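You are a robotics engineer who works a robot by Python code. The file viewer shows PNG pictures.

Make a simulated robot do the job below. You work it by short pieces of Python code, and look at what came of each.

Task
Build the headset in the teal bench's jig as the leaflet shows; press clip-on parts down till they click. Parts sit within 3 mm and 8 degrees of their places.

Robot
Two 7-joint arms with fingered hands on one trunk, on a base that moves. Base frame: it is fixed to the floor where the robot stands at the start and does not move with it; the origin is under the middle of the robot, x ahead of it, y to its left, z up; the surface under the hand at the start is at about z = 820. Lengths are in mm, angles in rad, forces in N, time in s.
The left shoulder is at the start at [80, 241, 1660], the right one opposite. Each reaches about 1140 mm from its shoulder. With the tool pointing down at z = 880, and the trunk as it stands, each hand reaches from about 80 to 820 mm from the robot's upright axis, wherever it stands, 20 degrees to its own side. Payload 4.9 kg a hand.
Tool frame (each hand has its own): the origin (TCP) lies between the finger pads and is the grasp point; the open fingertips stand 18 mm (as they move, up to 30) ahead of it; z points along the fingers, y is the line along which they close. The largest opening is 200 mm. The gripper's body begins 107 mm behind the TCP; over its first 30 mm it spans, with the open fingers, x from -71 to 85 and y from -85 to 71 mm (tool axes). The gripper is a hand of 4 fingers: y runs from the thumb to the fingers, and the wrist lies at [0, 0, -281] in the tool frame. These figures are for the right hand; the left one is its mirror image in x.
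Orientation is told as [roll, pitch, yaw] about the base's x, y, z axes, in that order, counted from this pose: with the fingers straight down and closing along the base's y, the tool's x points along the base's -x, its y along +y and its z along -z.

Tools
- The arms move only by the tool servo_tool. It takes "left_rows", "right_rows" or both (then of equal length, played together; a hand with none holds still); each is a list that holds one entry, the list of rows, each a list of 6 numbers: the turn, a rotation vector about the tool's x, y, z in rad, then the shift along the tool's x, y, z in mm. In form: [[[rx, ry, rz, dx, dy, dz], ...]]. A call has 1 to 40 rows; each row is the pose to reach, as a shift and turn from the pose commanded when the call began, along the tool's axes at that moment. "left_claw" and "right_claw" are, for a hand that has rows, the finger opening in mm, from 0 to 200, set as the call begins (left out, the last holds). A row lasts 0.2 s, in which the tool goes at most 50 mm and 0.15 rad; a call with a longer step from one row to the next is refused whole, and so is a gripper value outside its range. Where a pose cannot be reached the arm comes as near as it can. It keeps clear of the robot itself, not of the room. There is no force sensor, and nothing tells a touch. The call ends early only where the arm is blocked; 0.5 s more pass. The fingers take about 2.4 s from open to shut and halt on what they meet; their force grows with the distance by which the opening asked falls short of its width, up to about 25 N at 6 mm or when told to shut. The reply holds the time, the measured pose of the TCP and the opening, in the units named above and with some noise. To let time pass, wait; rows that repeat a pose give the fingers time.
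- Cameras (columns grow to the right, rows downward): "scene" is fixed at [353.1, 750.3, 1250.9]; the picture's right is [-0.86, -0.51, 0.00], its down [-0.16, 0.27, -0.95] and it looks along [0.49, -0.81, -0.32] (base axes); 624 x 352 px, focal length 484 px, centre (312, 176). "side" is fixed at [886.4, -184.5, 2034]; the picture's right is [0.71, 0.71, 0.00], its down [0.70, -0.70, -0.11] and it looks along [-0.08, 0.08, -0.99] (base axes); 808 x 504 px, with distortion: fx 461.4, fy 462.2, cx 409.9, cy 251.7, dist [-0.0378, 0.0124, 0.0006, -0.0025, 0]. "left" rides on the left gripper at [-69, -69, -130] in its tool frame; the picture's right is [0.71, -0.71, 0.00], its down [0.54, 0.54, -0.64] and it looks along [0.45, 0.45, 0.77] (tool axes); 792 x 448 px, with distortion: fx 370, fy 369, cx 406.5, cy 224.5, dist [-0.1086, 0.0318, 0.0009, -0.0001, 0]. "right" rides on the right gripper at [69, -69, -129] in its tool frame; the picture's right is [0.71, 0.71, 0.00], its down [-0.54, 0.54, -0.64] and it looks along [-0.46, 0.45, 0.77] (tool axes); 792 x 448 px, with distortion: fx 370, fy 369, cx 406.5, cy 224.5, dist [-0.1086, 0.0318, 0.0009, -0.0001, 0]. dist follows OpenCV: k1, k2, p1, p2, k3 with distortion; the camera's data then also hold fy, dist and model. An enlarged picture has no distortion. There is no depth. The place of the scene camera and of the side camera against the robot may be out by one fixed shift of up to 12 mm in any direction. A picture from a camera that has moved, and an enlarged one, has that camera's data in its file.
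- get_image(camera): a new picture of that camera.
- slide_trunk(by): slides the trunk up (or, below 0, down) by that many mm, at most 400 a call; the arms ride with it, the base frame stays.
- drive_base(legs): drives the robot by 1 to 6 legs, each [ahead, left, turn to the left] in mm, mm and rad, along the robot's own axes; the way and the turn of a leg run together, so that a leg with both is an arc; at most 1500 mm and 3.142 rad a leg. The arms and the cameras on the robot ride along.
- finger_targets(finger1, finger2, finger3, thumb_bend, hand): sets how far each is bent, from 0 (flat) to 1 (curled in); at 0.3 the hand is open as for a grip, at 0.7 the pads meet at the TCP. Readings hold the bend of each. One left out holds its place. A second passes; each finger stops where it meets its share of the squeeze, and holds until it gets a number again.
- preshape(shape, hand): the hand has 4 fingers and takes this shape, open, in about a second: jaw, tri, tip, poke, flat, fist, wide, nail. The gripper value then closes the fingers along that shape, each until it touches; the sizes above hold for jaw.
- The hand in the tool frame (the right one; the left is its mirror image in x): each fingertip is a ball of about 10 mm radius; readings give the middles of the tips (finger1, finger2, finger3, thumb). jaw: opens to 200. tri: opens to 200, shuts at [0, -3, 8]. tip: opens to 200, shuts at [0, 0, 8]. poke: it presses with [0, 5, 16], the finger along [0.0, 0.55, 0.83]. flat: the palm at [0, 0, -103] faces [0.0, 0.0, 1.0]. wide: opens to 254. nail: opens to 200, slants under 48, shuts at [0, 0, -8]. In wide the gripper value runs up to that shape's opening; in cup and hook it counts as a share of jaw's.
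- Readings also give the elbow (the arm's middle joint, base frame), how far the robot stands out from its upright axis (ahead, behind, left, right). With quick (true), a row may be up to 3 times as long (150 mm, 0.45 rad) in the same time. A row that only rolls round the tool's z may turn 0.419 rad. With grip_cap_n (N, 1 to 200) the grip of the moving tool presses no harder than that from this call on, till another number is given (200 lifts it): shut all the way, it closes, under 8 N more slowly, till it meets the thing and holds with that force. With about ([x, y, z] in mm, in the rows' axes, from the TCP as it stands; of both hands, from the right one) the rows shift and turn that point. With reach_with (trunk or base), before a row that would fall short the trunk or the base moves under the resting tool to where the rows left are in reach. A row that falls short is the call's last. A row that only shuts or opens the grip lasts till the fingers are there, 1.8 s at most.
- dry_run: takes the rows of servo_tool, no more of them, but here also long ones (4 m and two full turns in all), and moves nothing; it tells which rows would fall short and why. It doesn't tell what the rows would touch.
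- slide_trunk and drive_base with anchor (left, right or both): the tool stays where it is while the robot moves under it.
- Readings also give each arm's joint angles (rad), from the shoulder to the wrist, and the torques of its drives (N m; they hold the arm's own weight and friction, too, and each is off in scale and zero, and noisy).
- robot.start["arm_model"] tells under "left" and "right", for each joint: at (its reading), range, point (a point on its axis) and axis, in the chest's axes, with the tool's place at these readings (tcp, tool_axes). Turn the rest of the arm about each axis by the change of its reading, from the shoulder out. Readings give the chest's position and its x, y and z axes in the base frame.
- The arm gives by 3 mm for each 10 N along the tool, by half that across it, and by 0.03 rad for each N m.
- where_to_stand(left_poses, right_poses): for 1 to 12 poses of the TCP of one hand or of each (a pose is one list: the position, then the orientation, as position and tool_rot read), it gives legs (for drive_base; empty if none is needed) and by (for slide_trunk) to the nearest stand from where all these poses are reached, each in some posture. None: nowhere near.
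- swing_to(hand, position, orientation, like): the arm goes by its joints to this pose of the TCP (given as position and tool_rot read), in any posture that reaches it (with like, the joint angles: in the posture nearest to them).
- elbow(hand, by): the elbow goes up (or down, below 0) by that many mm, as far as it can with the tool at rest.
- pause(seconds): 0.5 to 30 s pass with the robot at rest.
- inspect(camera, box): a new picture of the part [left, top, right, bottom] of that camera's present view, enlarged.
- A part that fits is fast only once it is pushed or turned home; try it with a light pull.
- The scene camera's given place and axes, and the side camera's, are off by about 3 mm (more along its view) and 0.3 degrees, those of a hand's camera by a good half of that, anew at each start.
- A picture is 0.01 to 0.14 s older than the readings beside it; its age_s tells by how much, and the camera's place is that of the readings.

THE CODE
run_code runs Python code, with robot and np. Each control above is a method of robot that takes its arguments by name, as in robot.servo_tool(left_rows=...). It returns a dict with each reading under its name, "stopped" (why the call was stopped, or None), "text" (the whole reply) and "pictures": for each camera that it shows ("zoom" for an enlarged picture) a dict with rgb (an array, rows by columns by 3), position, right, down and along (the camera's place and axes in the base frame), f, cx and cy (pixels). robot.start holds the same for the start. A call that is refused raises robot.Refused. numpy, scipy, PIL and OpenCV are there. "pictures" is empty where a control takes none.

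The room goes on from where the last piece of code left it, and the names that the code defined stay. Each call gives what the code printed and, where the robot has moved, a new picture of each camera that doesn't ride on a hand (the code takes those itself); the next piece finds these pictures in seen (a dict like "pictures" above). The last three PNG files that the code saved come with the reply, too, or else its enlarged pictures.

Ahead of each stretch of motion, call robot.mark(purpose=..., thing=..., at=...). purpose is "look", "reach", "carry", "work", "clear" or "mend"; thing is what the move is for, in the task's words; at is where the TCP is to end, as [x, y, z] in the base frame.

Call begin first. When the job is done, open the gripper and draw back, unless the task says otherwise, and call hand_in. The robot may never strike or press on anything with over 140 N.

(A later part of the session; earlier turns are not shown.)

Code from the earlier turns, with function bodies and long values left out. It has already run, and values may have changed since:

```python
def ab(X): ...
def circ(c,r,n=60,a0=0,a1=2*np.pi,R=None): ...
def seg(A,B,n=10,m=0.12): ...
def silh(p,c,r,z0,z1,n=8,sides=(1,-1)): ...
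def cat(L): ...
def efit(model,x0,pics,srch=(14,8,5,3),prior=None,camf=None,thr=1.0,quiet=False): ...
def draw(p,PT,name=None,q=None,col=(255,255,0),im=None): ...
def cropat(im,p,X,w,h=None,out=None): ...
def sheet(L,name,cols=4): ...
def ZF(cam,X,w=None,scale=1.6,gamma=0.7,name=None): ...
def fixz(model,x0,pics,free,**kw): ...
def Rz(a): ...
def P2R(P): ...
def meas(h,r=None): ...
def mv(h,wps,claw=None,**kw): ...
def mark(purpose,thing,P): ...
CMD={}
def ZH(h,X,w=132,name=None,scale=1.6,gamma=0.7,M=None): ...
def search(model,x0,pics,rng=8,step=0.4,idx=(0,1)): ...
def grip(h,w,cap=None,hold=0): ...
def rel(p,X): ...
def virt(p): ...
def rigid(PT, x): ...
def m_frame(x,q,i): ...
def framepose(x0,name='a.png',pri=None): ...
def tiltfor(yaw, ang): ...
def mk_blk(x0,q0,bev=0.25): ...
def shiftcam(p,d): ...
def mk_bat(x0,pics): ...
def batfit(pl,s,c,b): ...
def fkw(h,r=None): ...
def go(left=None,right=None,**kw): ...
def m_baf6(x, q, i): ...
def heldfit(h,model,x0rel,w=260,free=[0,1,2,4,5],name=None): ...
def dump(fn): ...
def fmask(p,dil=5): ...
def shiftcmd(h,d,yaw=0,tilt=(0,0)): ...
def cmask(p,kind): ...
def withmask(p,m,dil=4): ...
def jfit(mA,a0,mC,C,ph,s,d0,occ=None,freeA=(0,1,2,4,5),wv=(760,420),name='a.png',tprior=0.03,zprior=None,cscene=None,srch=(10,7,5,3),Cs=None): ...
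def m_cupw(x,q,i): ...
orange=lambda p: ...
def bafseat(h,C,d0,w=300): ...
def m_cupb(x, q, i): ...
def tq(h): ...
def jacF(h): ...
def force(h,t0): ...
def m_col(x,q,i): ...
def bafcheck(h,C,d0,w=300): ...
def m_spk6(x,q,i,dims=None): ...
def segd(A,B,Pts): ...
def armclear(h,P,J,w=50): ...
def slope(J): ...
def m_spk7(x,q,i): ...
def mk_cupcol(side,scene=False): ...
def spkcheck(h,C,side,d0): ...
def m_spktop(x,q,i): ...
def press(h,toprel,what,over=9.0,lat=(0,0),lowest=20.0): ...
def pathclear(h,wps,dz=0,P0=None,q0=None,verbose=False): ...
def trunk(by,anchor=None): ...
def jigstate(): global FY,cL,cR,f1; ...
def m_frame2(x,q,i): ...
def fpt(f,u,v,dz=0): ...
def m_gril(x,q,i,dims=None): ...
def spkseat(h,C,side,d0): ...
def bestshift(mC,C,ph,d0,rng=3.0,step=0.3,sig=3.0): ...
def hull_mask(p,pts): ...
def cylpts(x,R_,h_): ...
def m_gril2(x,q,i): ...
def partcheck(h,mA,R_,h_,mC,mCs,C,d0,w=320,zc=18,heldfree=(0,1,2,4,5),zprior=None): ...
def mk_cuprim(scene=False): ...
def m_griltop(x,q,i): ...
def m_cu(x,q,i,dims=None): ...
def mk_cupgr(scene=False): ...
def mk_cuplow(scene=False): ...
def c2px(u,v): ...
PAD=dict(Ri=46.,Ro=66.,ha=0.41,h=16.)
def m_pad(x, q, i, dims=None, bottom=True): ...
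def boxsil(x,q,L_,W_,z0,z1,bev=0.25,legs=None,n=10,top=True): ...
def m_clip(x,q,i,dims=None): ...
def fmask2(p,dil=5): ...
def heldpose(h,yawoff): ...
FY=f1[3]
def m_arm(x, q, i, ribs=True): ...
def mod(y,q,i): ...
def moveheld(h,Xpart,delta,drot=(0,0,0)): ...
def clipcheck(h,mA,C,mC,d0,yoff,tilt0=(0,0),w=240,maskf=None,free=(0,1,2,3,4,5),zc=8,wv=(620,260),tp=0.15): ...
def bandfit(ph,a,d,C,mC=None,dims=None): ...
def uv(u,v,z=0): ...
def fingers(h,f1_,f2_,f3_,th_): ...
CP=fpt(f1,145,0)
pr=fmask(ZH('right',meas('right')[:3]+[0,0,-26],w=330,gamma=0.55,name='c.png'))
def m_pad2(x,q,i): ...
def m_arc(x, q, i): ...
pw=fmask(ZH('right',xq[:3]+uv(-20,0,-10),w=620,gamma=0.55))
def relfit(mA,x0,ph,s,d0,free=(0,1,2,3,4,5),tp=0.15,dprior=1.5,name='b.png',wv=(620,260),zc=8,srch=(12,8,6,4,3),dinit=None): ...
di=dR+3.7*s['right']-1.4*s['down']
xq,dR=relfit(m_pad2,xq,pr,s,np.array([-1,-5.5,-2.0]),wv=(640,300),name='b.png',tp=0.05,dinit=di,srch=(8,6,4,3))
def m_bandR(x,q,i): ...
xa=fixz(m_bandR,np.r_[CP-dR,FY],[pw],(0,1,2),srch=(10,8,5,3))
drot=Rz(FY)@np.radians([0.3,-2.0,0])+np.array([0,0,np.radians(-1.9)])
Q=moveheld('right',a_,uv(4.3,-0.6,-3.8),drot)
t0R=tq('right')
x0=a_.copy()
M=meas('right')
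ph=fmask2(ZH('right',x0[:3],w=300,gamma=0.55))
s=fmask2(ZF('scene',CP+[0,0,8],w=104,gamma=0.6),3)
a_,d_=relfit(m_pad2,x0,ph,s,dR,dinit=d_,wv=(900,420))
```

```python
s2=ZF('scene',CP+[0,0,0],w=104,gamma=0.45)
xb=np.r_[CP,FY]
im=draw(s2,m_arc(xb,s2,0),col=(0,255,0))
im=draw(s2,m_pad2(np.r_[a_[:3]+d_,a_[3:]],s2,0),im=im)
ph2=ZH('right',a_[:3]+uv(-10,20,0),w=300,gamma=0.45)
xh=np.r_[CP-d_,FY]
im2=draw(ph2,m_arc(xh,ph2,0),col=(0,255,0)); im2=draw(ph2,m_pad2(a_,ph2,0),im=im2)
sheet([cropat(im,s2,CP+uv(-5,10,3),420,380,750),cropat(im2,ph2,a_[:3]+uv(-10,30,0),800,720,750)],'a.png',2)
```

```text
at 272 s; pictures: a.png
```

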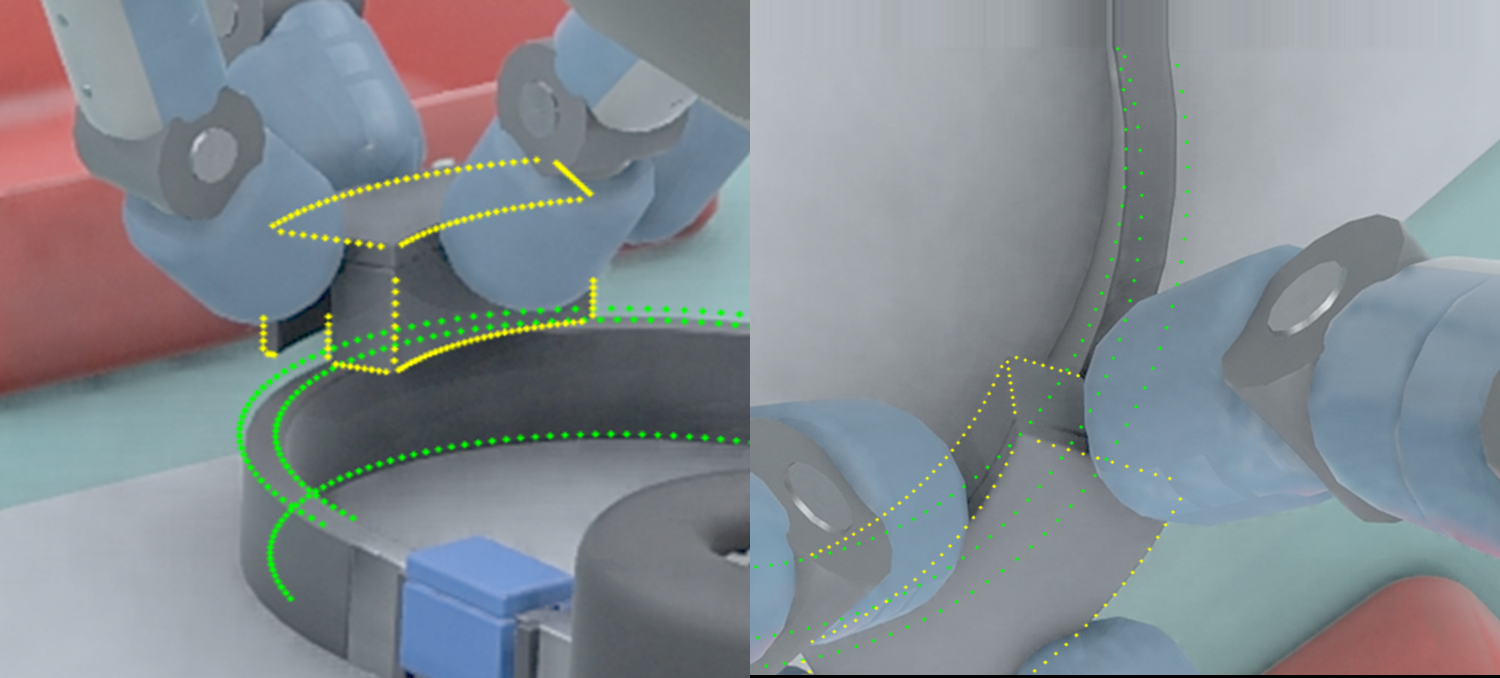

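```python
def padhull(x):
    Ri,Ro,ha,h_=PAD['Ri'],PAD['Ro'],PAD['ha'],PAD['h']; O=np.array([-60.,0,0])
    pts=np.array([O+[r_*np.cos(t),r_*np.sin(t),z] for r_ in (Ri,Ro) for t in np.linspace(-ha,ha,7) for z in (0,h_)])
    return rigid((pts,pts*0),x)[0]
def m_band2(x,q,i):
    x6=np.r_[x[:3],FY,0,0]; O=np.array([-60.,0,0])
    far=np.linalg.norm(q['position']-x[:3])>500
    if far: L=[circ(O,62.5,70,-1.1,1.0),circ(O,57.5,70,-1.1,1.3),circ(O+[0,0,-18],57.5,50,-1.2,0.75),silh(q,O,62.5,-16,-1) if False else circ(O+[0,0,-18],62.5,20,0.95,1.5)]
    else: L=[circ(O,62.5,40,0.3,1.5),circ(O,57.5,40,0.3,1.5),circ(O+[0,0,-18],57.5,30,0.3,0.9)]
    return rigid(cat(L),x6)
def padjoint(a0,d0,C0,ph,s,wv=(900,420)):
    phB=withmask(ph,hull_mask(ph,padhull(a0)),3); sB=withmask(s,hull_mask(s,padhull(np.r_[a0[:3]+d0,a0[3:]])),2)
    def mod(y,q,i):
        a=y[:6].copy(); C=y[6:9].copy(); d=y[9:12]
        if i==0: return m_pad2(a,q,i)
        if i==1: a[:3]+=d; return m_pad2(a,q,i)
        if i==2: return m_band2(C-d,q,i)
        return m_band2(C,q,i)
    y=efit(mod,np.r_[a0,C0,d0],[ph,s,phB,sB],srch=(10,8,6,4,3),prior=lambda y:np.r_[y[4:6]/0.05,(y[6:9]-CP)/2.0,(y[9:12]-dR)/3.0])
    print('pad-band uvz',Rz(FY).T@(y[:3]+y[9:12]-y[6:9]),'band-CP',Rz(FY).T@(y[6:9]-CP),'d',y[9:12],'yaw',np.degrees(y[3]-FY),'tilt',np.degrees(Rz(FY).T@np.r_[y[4:6],0]), 'rel',rel(ph,y[:3]))
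    i1=draw(ph,mod(y,ph,2),col=(0,255,0),im=draw(ph,mod(y,ph,0))); i2=draw(s,mod(y,s,3),col=(0,255,0),im=draw(s,mod(y,s,1)))
    sheet([cropat(i1,ph,y[:3]+uv(-10,25,0),wv[0],wv[0]*.9,750),cropat(i2,s,CP+uv(-15,5,0),wv[1],wv[1]*.9,750)],'a.png',2)
    return y
ph=fmask2(ZH('right',a_[:3]+uv(-10,20,0),w=320,gamma=0.5)); s=fmask2(ZF('scene',CP+uv(-10,0,0),w=104,gamma=0.5),3)
yj=padjoint(a_,d_+uv(0,1.2,0),CP+[0,0,-0.5],ph,s)
```

```text
fit n=338 med=0.51 px inl=0.80
pad-band uvz [-1.49  2.25  4.79] band-CP [ 0.79 -2.38 -1.64] d [-1.44 -6.64 -4.18] yaw 0.4663371433580096 tilt [-0.68  1.76  0.  ] rel [ 2.48  4.51 25.56]
at 272 s; pictures: a.png
```

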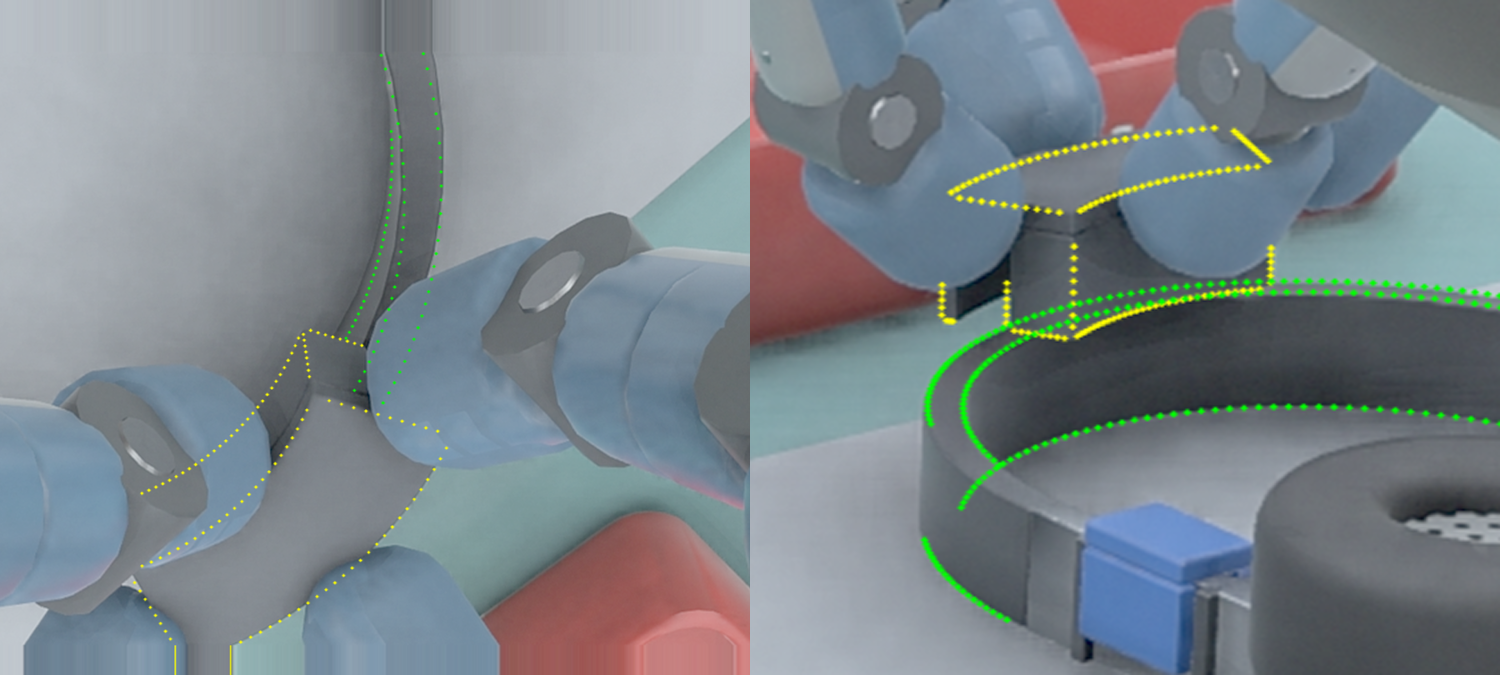

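```python
def padnow(y,ph0):
    M=meas('right'); x0=y[:6].copy(); x0[:3]=M[:3]+P2R(M)@rel(ph0,y[:3]); x0[3]+=M[5]-ph0['M'][5]
    ph=fmask2(ZH('right',x0[:3]+uv(-6,14,0),w=330,gamma=0.5)); s=fmask2(ZF('scene',CP+uv(-10,0,0),w=104,gamma=0.5),3)
    return padjoint(x0,y[9:12],y[6:9],ph,s),ph,s
r=mv('right',[(shiftcmd('right',uv(1.0,-1.3,-2.8)),3,0)])
yj,ph,s=padnow(yj,ph)
print(force('right',t0R))
```

```text
t273.1 right abz [852.45  58.76 873.3 ] yaw -116.7 err [-1.36  0.55  0.52] [3. 3. 6.] w 26.3 q [-0.14  0.16 -0.37  1.58  0.05 -1.7   0.36] chest z 1565.6
   fk-true [-7.42  4.5  -3.02]  read-true [-2.65  2.36 -5.29]
  fit n=336 med=0.49 px inl=0.79
pad-band uvz [ 3.71 -2.95 -0.14] band-CP [-0.38 -1.4  -1.09] d [-0.51 -9.07 -5.88] yaw -0.21357834724286184 tilt [-0.55  2.38  0.  ] rel [ 2.63  3.84 24.73]
(np.float64(-0.6617769517692654), array([ 0.19, -0.13, -0.78]))
at 273 s; pictures: scene, side, a.png
```

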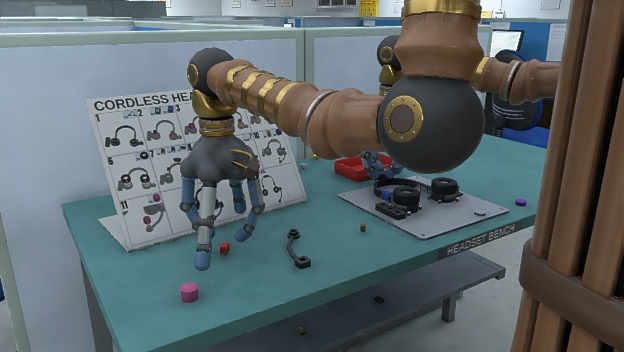

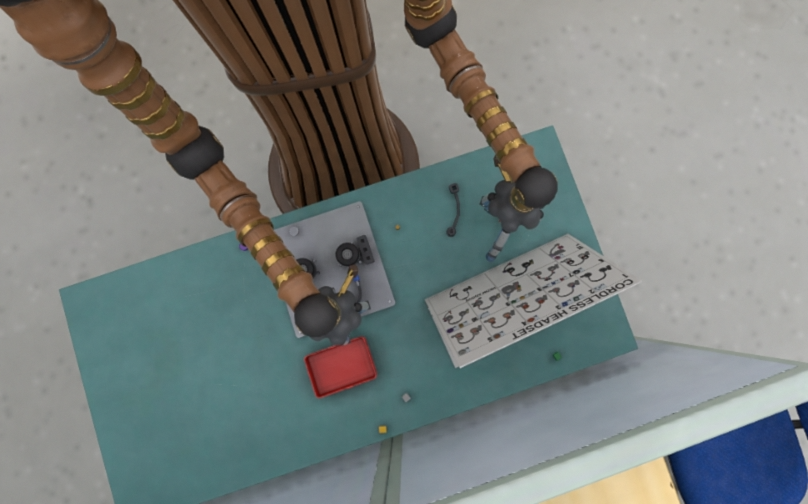

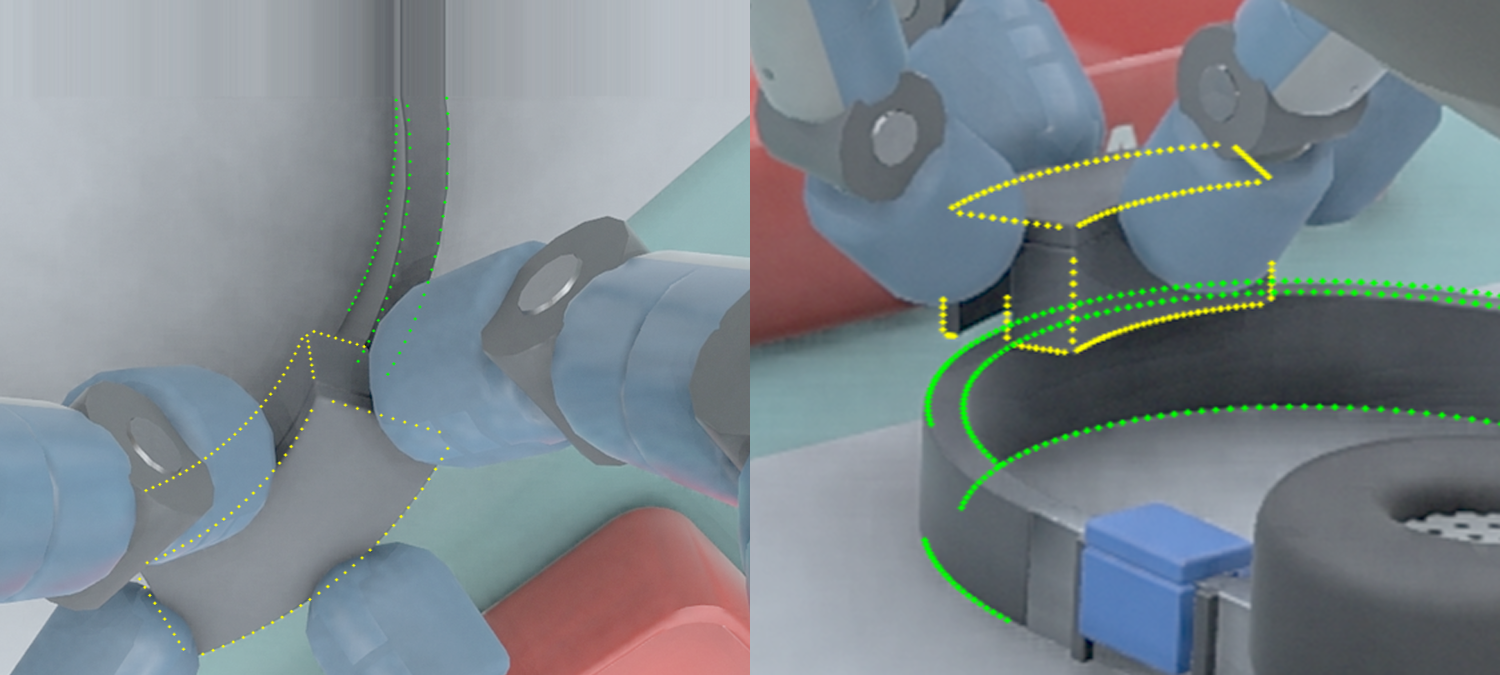

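```python
ph=fmask2(ZH('right',yj[:3]+uv(-25,35,0),w=260,gamma=0.5))
aP=yj[:6].copy(); aP[:3]=ph['M'][:3]+P2R(ph['M'])@np.array([2.45,4.6,25.7])
for e in [(-0.3,0.9,1.3),(3.7,-2.95,-0.14)]:
    Cb=aP[:3]-uv(*e)
    im=draw(ph,m_band2(Cb,ph,0),col=(0,255,0) if e[0]<0 else (255,0,0),im=None if e[0]<0 else im)
    im=draw(ph,m_arm(np.r_[Cb+uv(-85,60,0),FY],ph,0),col=(0,255,0) if e[0]<0 else (255,0,0),im=im)
im=draw(ph,m_pad2(aP,ph,0),im=im,name='a.png')
ZH('right',yj[:3]+uv(-25,35,0),w=260,gamma=0.5,name='b.png');
```

```text
at 273 s; pictures: a.png, b.png
```

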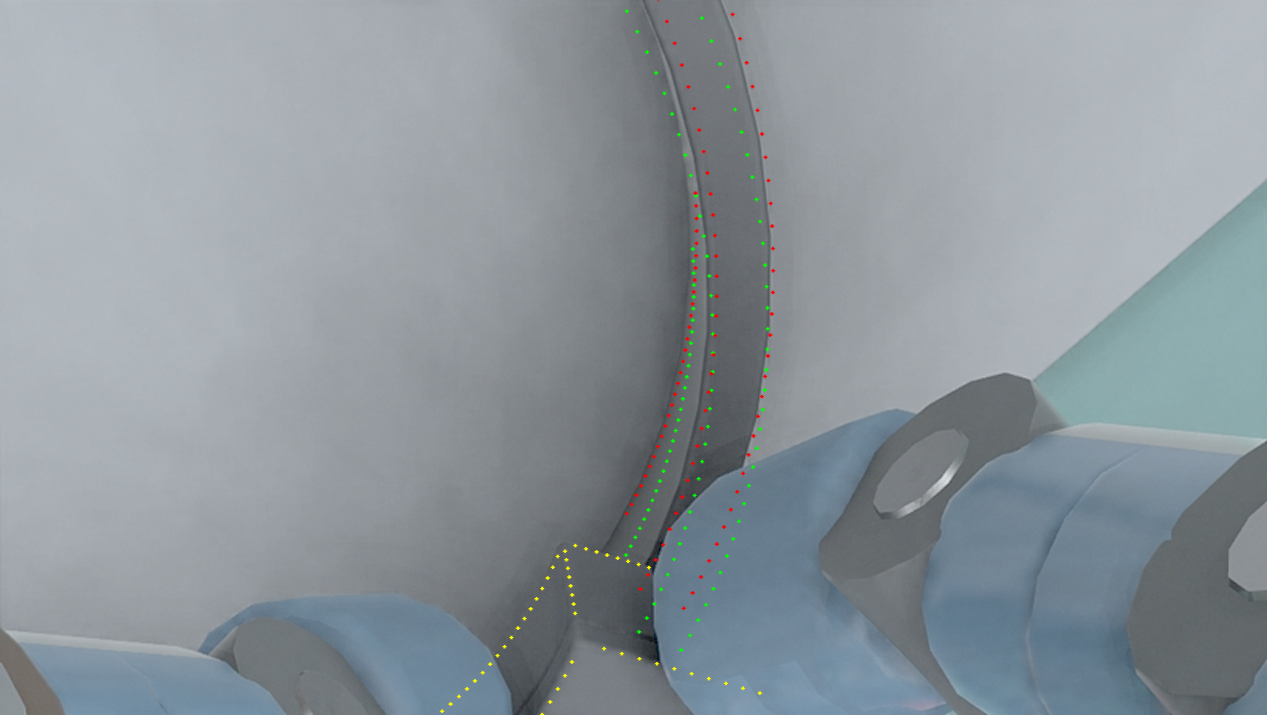

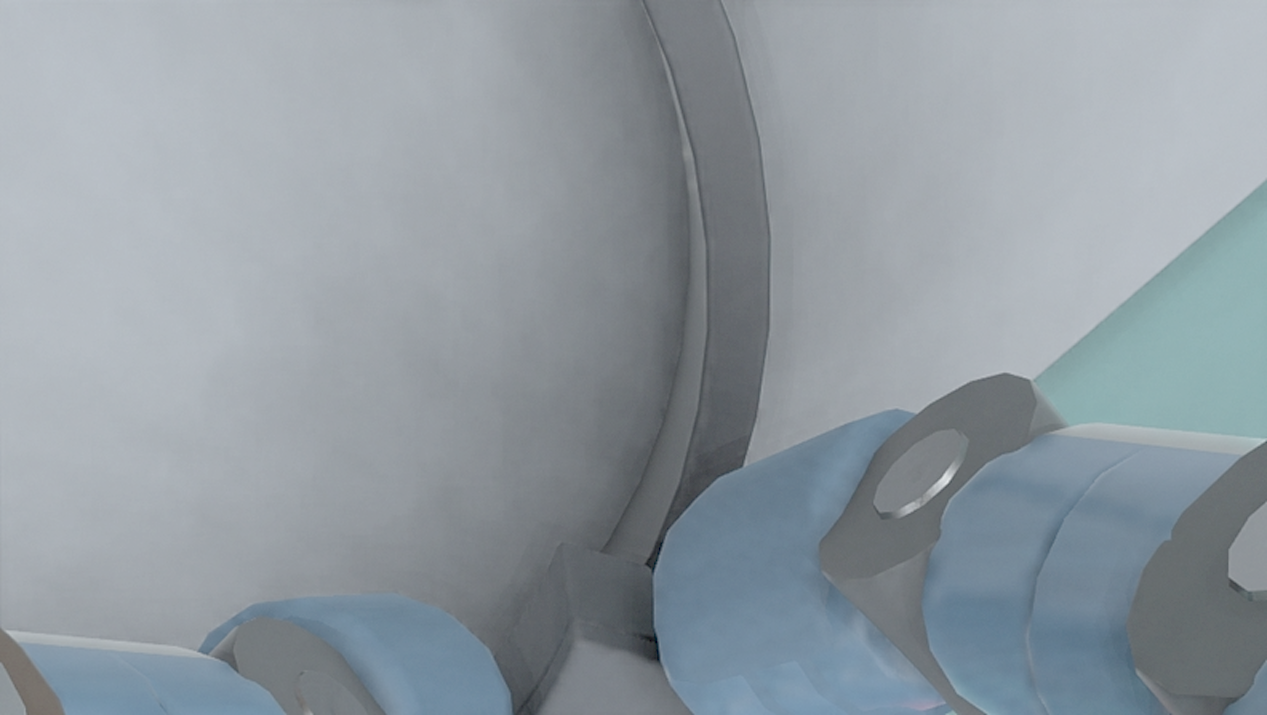

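```python
pA=fmask2(ZH('right',yj[:3]+uv(-45,45,0),w=340,gamma=0.5))
pB=fmask2(ZH('right',yj[:3]+uv(-5,10,0),w=260,gamma=0.5),)
pA['M']=pA['M']; 
# same arm pose for both pictures
M0=pA['M']; pB=fmask2(ZH('right',yj[:3]+uv(-5,10,0),w=260,gamma=0.5,M=M0))
aP=yj[:6].copy(); aP[:3]=M0[:3]+P2R(M0)@np.array([2.45,4.6,25.7])
aP=fixz(m_pad2,aP,[pB],(0,1,3),srch=(10,6,4,3))
print(rel(pB,aP[:3]),np.degrees(aP[3]-FY))
def m_b3(x,q,i):
    x6=np.r_[x[:3],x[3],0,0]; O=np.array([-60.,0,0]); ri,ro=x[4],x[5]
    L=[circ(O,ro,40,0.45,1.5),circ(O,ri,40,0.45,1.5),circ(O+[0,0,-18],ri,24,0.45,0.9),seg((-61,62.5,0),(-72,62.5,0),8),seg((-61,57.5,0),(-72,57.5,0),8)]
    return rigid(cat(L),x6)
pAm=withmask(pA,hull_mask(pA,padhull(aP)),3)
for dz in (0.5,1.5,2.5):
    xb=fixz(m_b3,np.r_[aP[:3]-uv(3,-2,dz),FY,57.1,62.4],[pAm],(0,1,4,5),srch=(10,6,4,3))
    print(dz,'pad-band',Rz(FY).T@(aP[:3]-xb[:3]),xb[4:])
draw(pA,m_pad2(aP,pA,0),im=draw(pA,m_b3(xb,pA,0),col=(0,255,0)),name='a.png'); draw(pB,m_pad2(aP,pB,0),im=draw(pB,m_b3(xb,pB,0),col=(0,255,0)),name='b.png');
```

```text
fit n=47 med=0.53 px inl=0.89
[ 2.45  4.38 25.69] 0.2848907524766076
  fit n=85 med=0.35 px inl=0.91
0.5 pad-band [ 2.68 -2.76  0.5 ] [56.27 61.98]
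  fit n=85 med=0.37 px inl=0.92
1.5 pad-band [ 2.63 -2.29  1.5 ] [56.68 62.44]
  fit n=85 med=0.37 px inl=0.89
2.5 pad-band [ 2.52 -1.92  2.5 ] [56.99 62.78]
at 273 s; pictures: a.png, b.png
```

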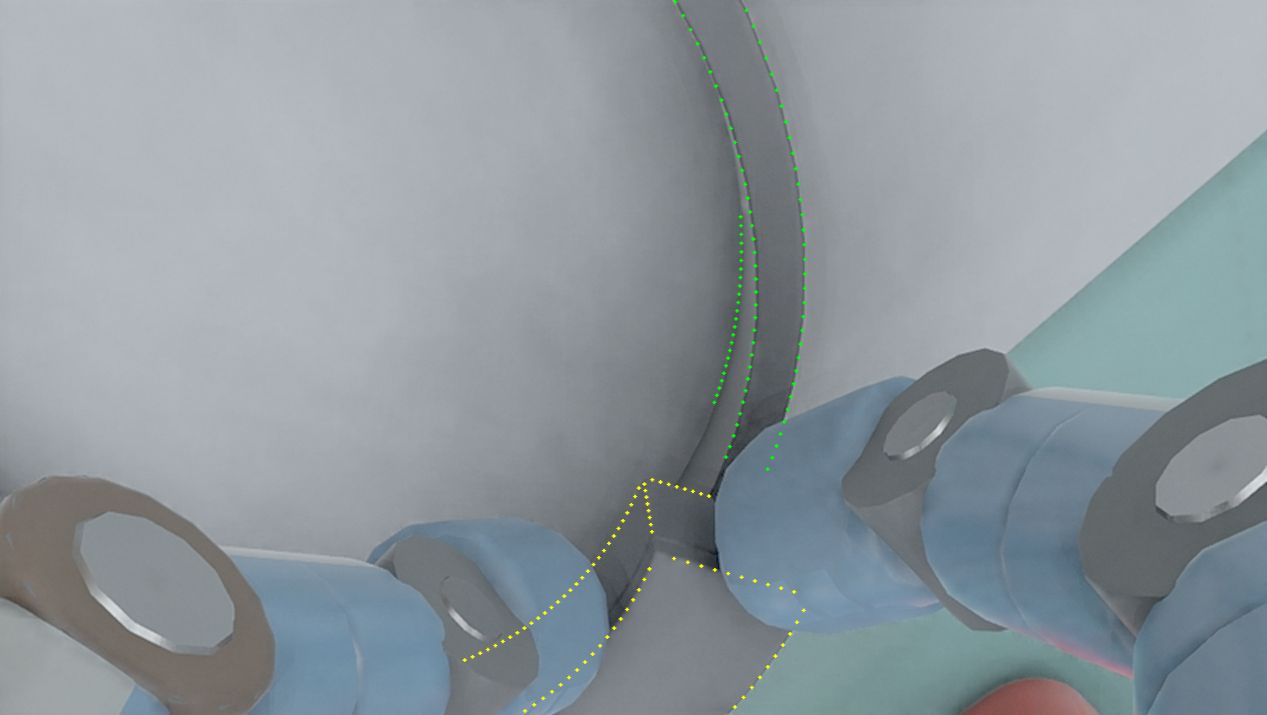

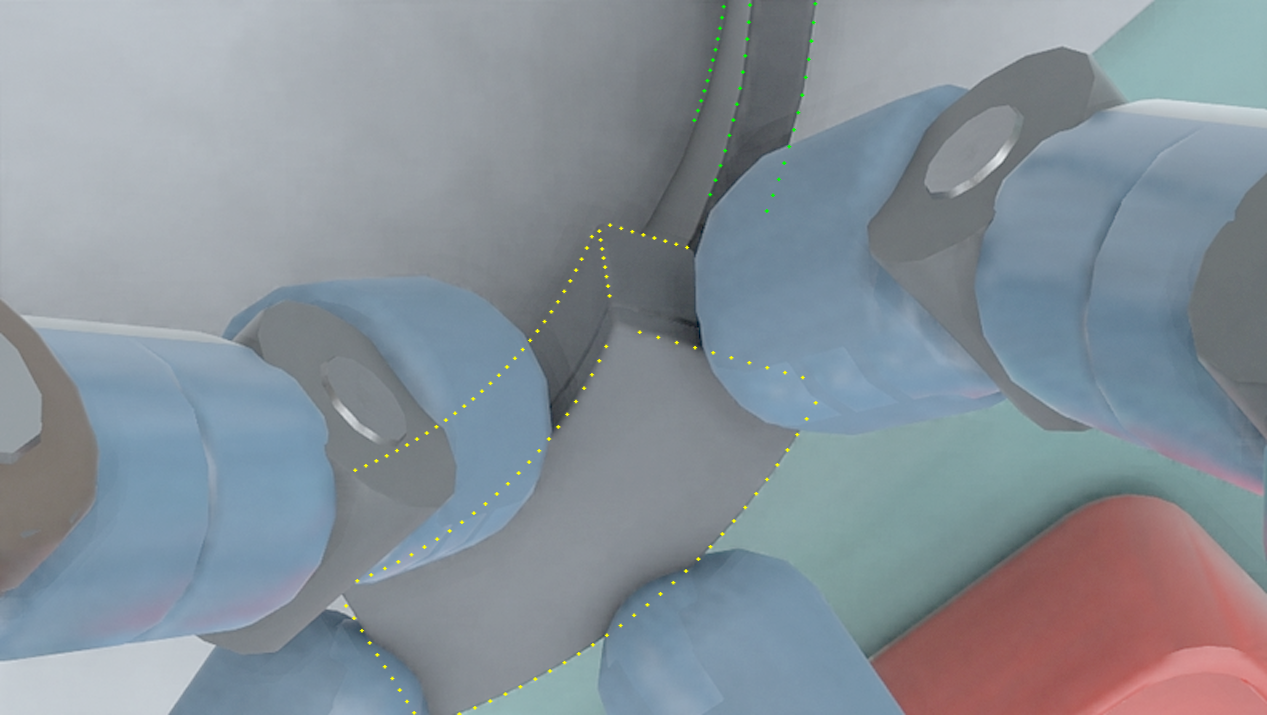

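```python
def padhand(aP,M0,e0,dzs=(1.5,)):
    M=meas('right'); r0=P2R(M0).T@(aP[:3]-M0[:3]); a=aP.copy(); a[:3]=M[:3]+P2R(M)@r0; a[3]+=M[5]-M0[5]
    pA=fmask2(ZH('right',a[:3]+uv(-45,45,0),w=340,gamma=0.5,M=M)); pB=fmask2(ZH('right',a[:3]+uv(-5,10,0),w=260,gamma=0.5,M=M))
    a=fixz(m_pad2,a,[pB],(0,1,3),srch=(10,6,4,3)); print(rel(pB,a[:3]),np.degrees(a[3]-FY))
    pAm=withmask(pA,hull_mask(pA,padhull(a)),3)
    for dz in dzs:
        x0=np.r_[a[:3]-uv(e0[0],e0[1],dz),FY,56.7,62.4]
        x0=search(m_b3,x0,[pAm],rng=2.4,step=0.3)
        xb=fixz(m_b3,x0,[pAm],(0,1),srch=(8,6,4,3))
        print(dz,'pad-band',Rz(FY).T@(a[:3]-xb[:3]),xb[4:])
    i1=draw(pA,m_pad2(a,pA,0),im=draw(pA,m_b3(xb,pA,0),col=(0,255,0)),name='a.png')
    ZF('scene',CP+uv(-10,0,0),w=60,gamma=0.5,name='b.png')
    return a,M,xb
F0=fkw('right')
r=mv('right',[(shiftcmd('right',uv(-3.0,2.3,0.3)),3,0)])
print('fk move',Rz(FY).T@(fkw('right')-F0)[:3])
aP,M0,xb=padhand(aP,M0,(0.5,-0.5))
```

```text
t273.8 right abz [848.74  61.06 875.5 ] yaw -116.6 err [-1.95  0.88  2.42] [-0.  2.  8.] w 26.3 q [-0.14  0.16 -0.37  1.59  0.05 -1.7   0.36] chest z 1565.6
   fk-true [-7.41  3.86 -1.86]  read-true [-3.32  2.4  -3.39]
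fk move [-2.99  1.65  1.46]
  fit n=50 med=0.40 px inl=0.84
[ 2.49  4.37 25.69] 0.5785276316169953
  fit n=87 med=0.47 px inl=0.93
1.5 pad-band [-0.62 -0.43  1.5 ] [56.7 62.4]
at 274 s; pictures: scene, side, a.png, b.png
```

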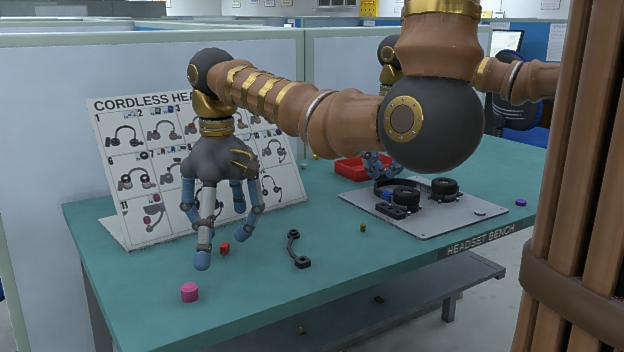

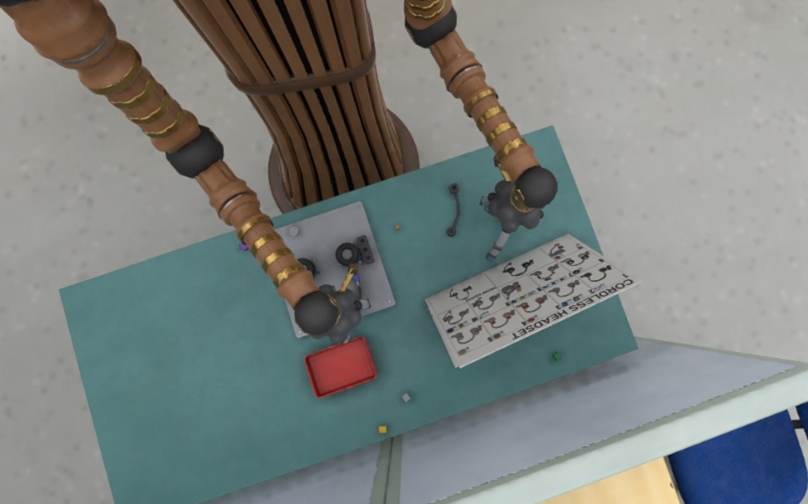

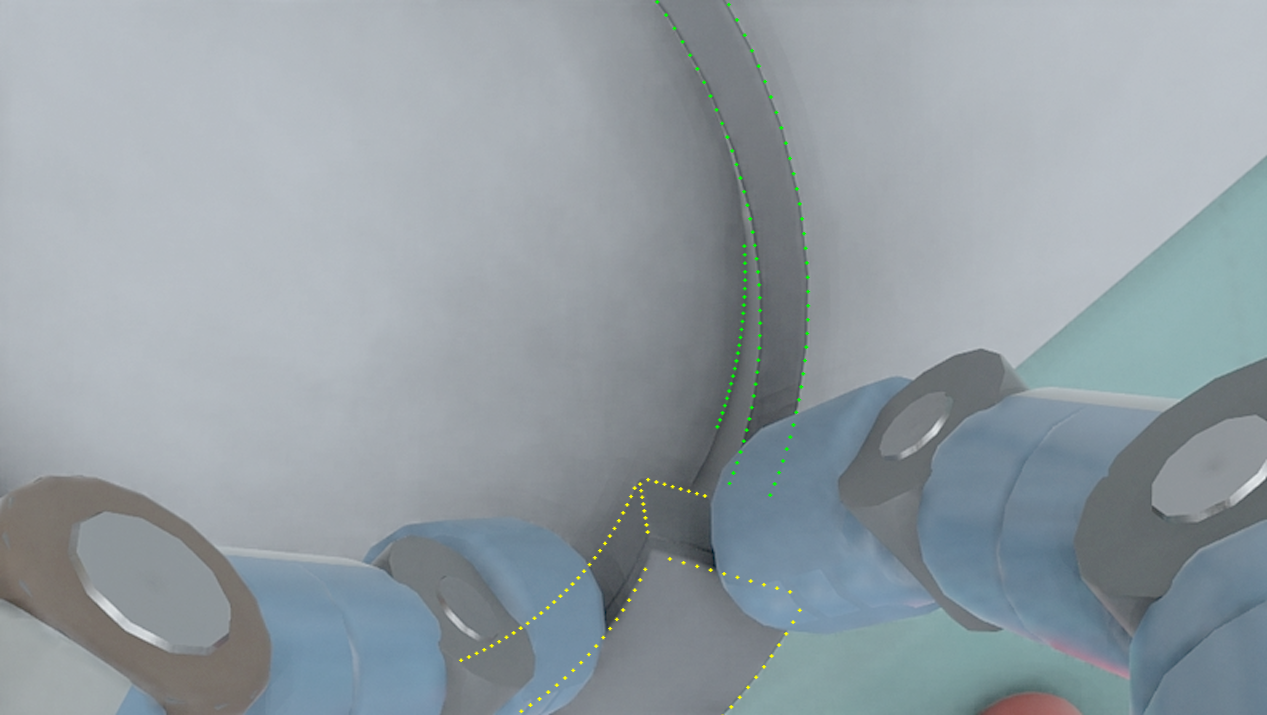

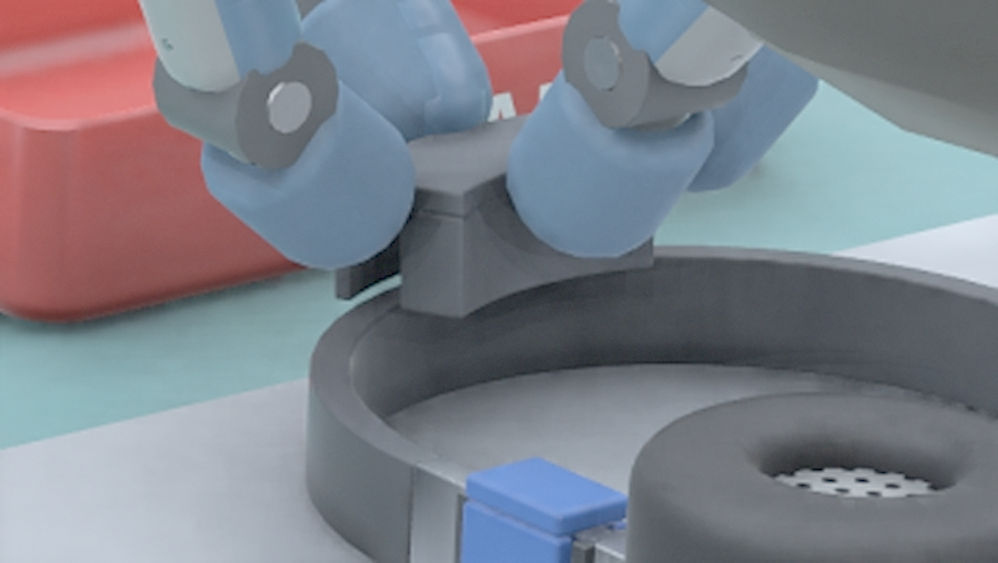

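```python
F0=fkw('right'); t0R=tq('right')
r=mv('right',[(shiftcmd('right',uv(-0.4,0.2,-7.0)),2.5,0)])
print('fk move',Rz(FY).T@(fkw('right')-F0)[:3],force('right',t0R))
aP,M0,xb=padhand(aP,M0,(0,0),dzs=(-4,))
```

```text
t274.7 right abz [849.01  61.64 866.5 ] yaw -116.7 err [-1.17  0.93  0.42] [2. 4. 7.] w 26.3 q [-0.14  0.16 -0.37  1.57  0.05 -1.68  0.36] chest z 1565.6
   fk-true [-6.81  4.45 -1.89]  read-true [-2.64  2.78 -5.39]
fk move [ 0.21  0.79 -7.03] (np.float64(-0.7309925056115094), array([ 1.  , -0.58, -1.35]))
  fit n=51 med=0.37 px inl=0.82
[ 2.49  4.42 25.69] 0.5028057530062612
  fit n=83 med=0.44 px inl=0.88
-4 pad-band [-1.22  0.55 -4.  ] [56.7 62.4]
at 275 s; pictures: scene, side, a.png, b.png
```

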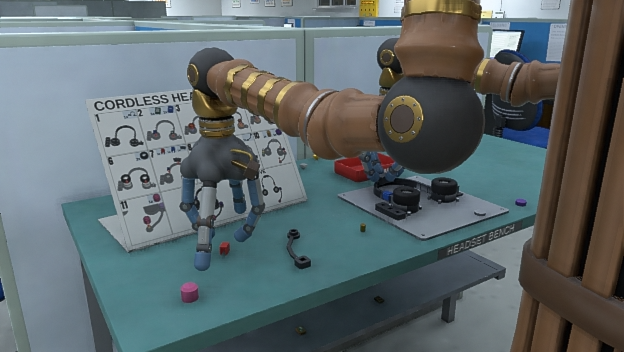

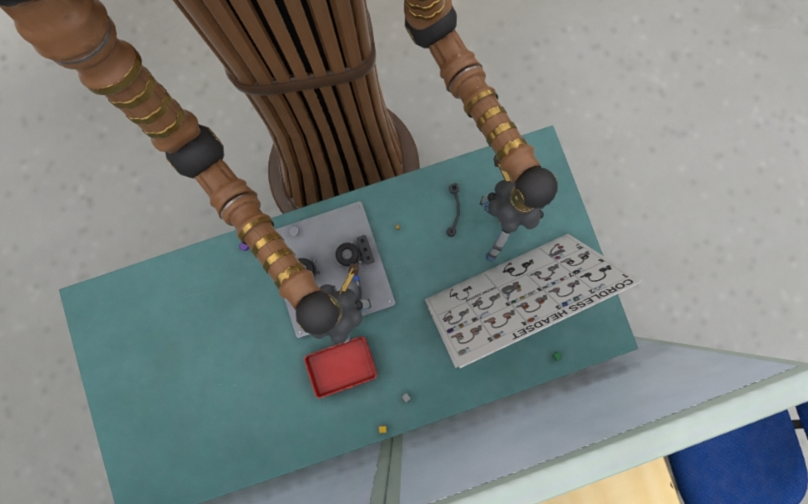

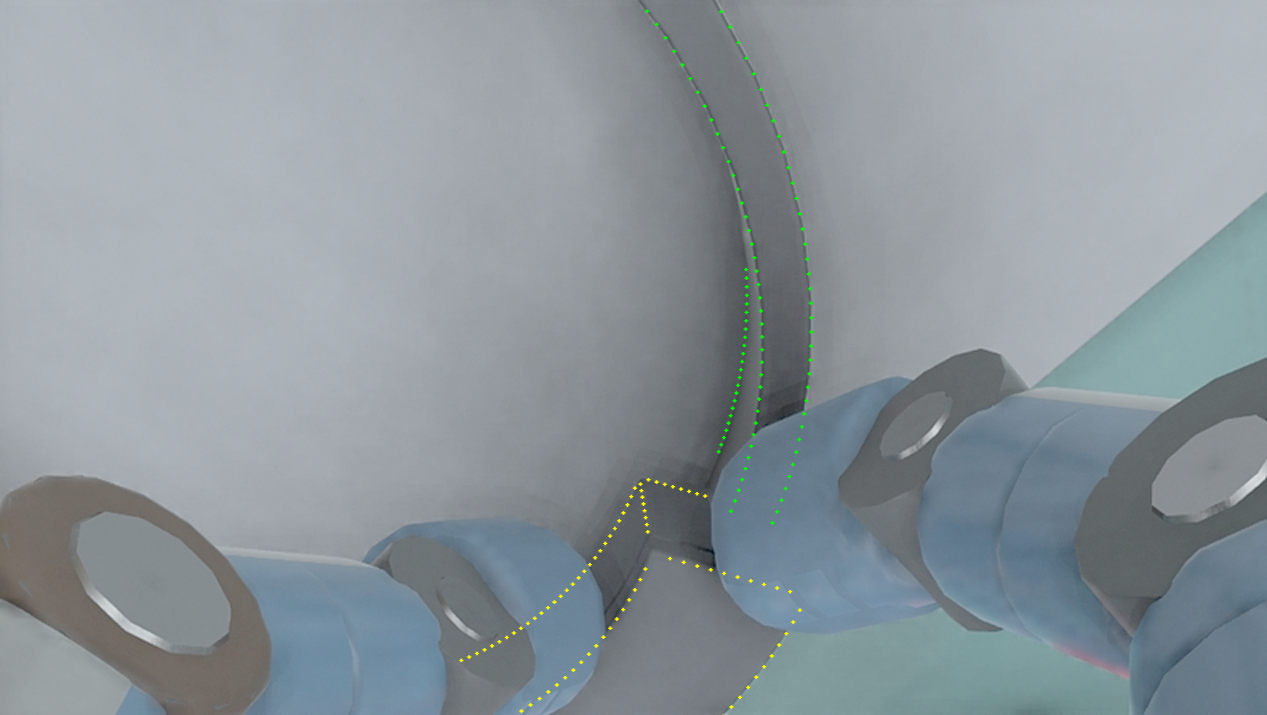

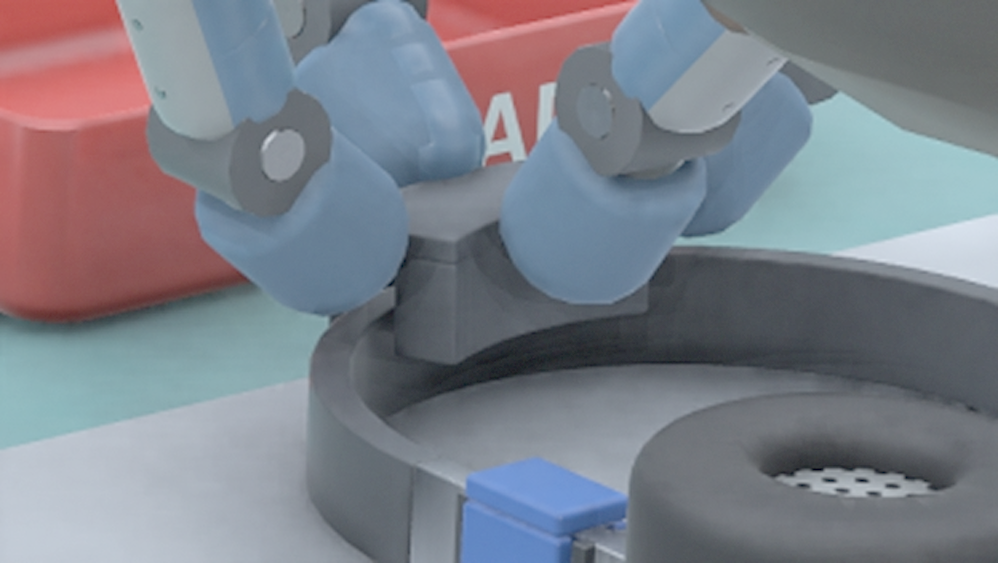

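```python
r=mv('right',[(shiftcmd('right',uv(0.3,0,-1.5)),2.5,0)])
print(r['right_fingertips'],force('right',t0R))
mark('clear','pad',CMD['right'])
r=grip('right',58)
ZH('right',CP+[0,0,5],w=300,gamma=0.5,name='a.png'); ZF('scene',CP+uv(-10,0,0),w=60,gamma=0.5,name='b.png');
```

```text
t275.2 right abz [848.74  61.06 865.3 ] yaw -116.6 err [-1.94  0.66  0.72] [0. 4. 8.] w 26.3 q [-0.14  0.16 -0.37  1.57  0.05 -1.68  0.36] chest z 1565.6
   fk-true [-7.25  4.27 -2.47]  read-true [-3.21  2.2  -5.09]
[[31.9, -1.0, 7.0], [-0.6, 20.5, 7.5], [-31.7, -0.3, 7.9], [-0.2, -14.1, 6.9]] (np.float64(0.5425854365416692), array([ 1.06, -0.32, -0.12]))
t276.9 right abz [848.88  61.01 865.4 ] yaw -116.7 err [-1.84  0.56  0.82] [-0.  2.  6.] w 58.6 q [-0.14  0.16 -0.37  1.57  0.05 -1.68  0.36] chest z 1565.6
   fk-true [-7.25  4.27 -2.47]  read-true [-3.08  2.15 -4.99]
[[41.4, 0.2, 7.8], [0.4, 37.7, 7.8], [-39.6, 0.2, 8.4], [0.0, -39.2, 7.9]]
at 277 s; pictures: scene, side, a.png, b.png
```

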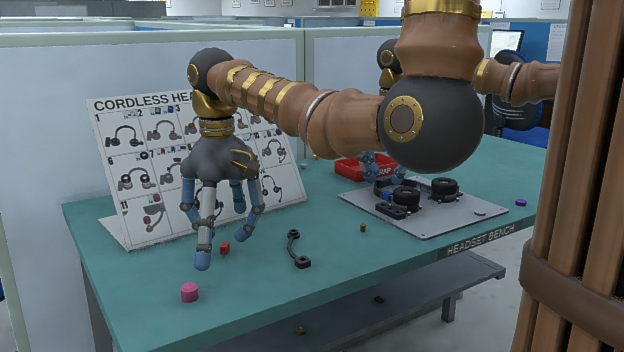

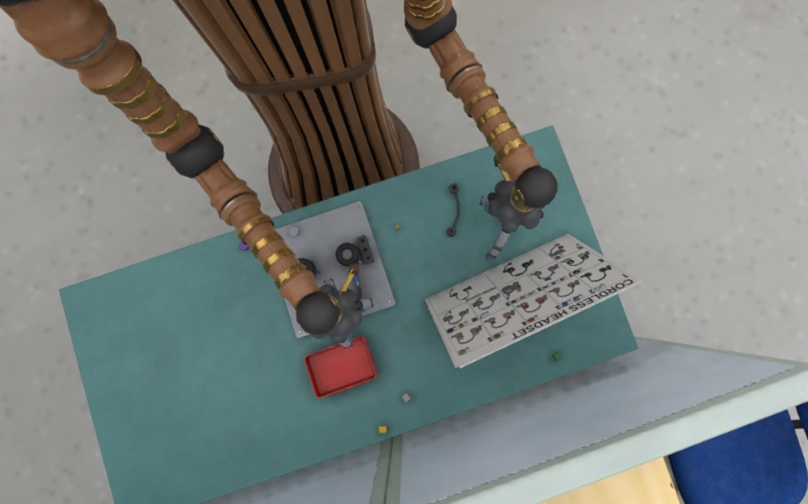

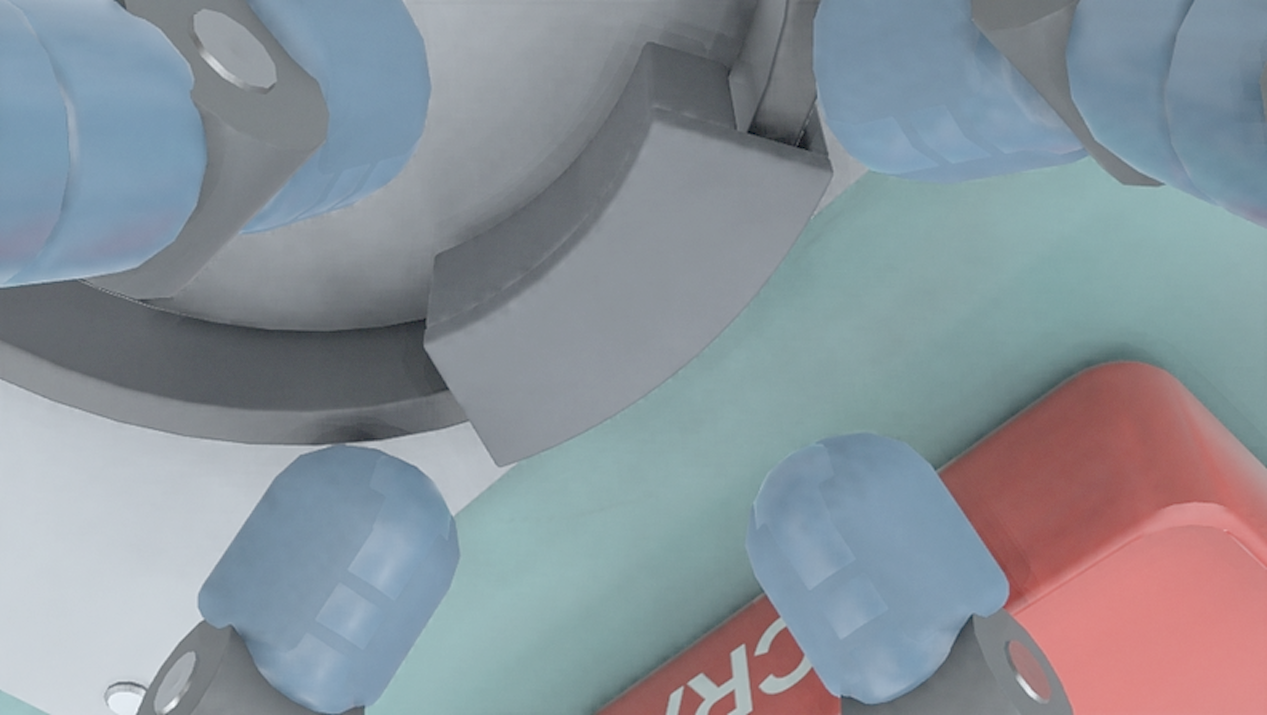

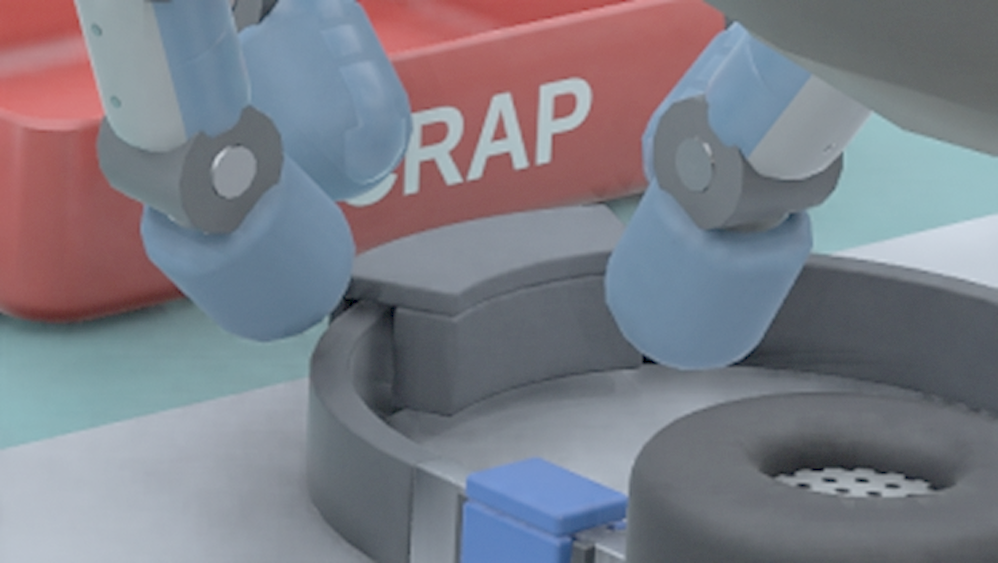

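```python
def padseat(d0):
    M=meas('right'); x0=np.r_[CP-d0+[0,0,-14.5],FY,0,0]
    ph=fmask2(ZH('right',CP+[0,0,-5],w=260,gamma=0.5,M=M)); s=fmask2(ZF('scene',CP+uv(-10,0,0),w=104,gamma=0.5),3)
    x0=search(m_pad2,x0,[ph],rng=4,step=0.5)
    a,d=relfit(m_pad2,x0,ph,s,d0,dinit=CP+[0,0,-15]+uv(-0.5,-0.8,0)-x0[:3],wv=(900,420))
    print('pad-CP',Rz(FY).T@(a[:3]+d-CP))
    return a,d,ph,s
a_,d_,ph,s=padseat(np.array([-1.5,-6,-3.5]))
sP0=s
```

```text
fit n=236 med=0.33 px inl=0.76
rel [ 2.09  4.57 33.41] yaw-FY 0.7 tilt about u,v [-0.14  0.  ] d [-1.8  -5.32 -2.17]
pad-CP [ -1.94   0.21 -14.07]
at 277 s; pictures: b.png
```

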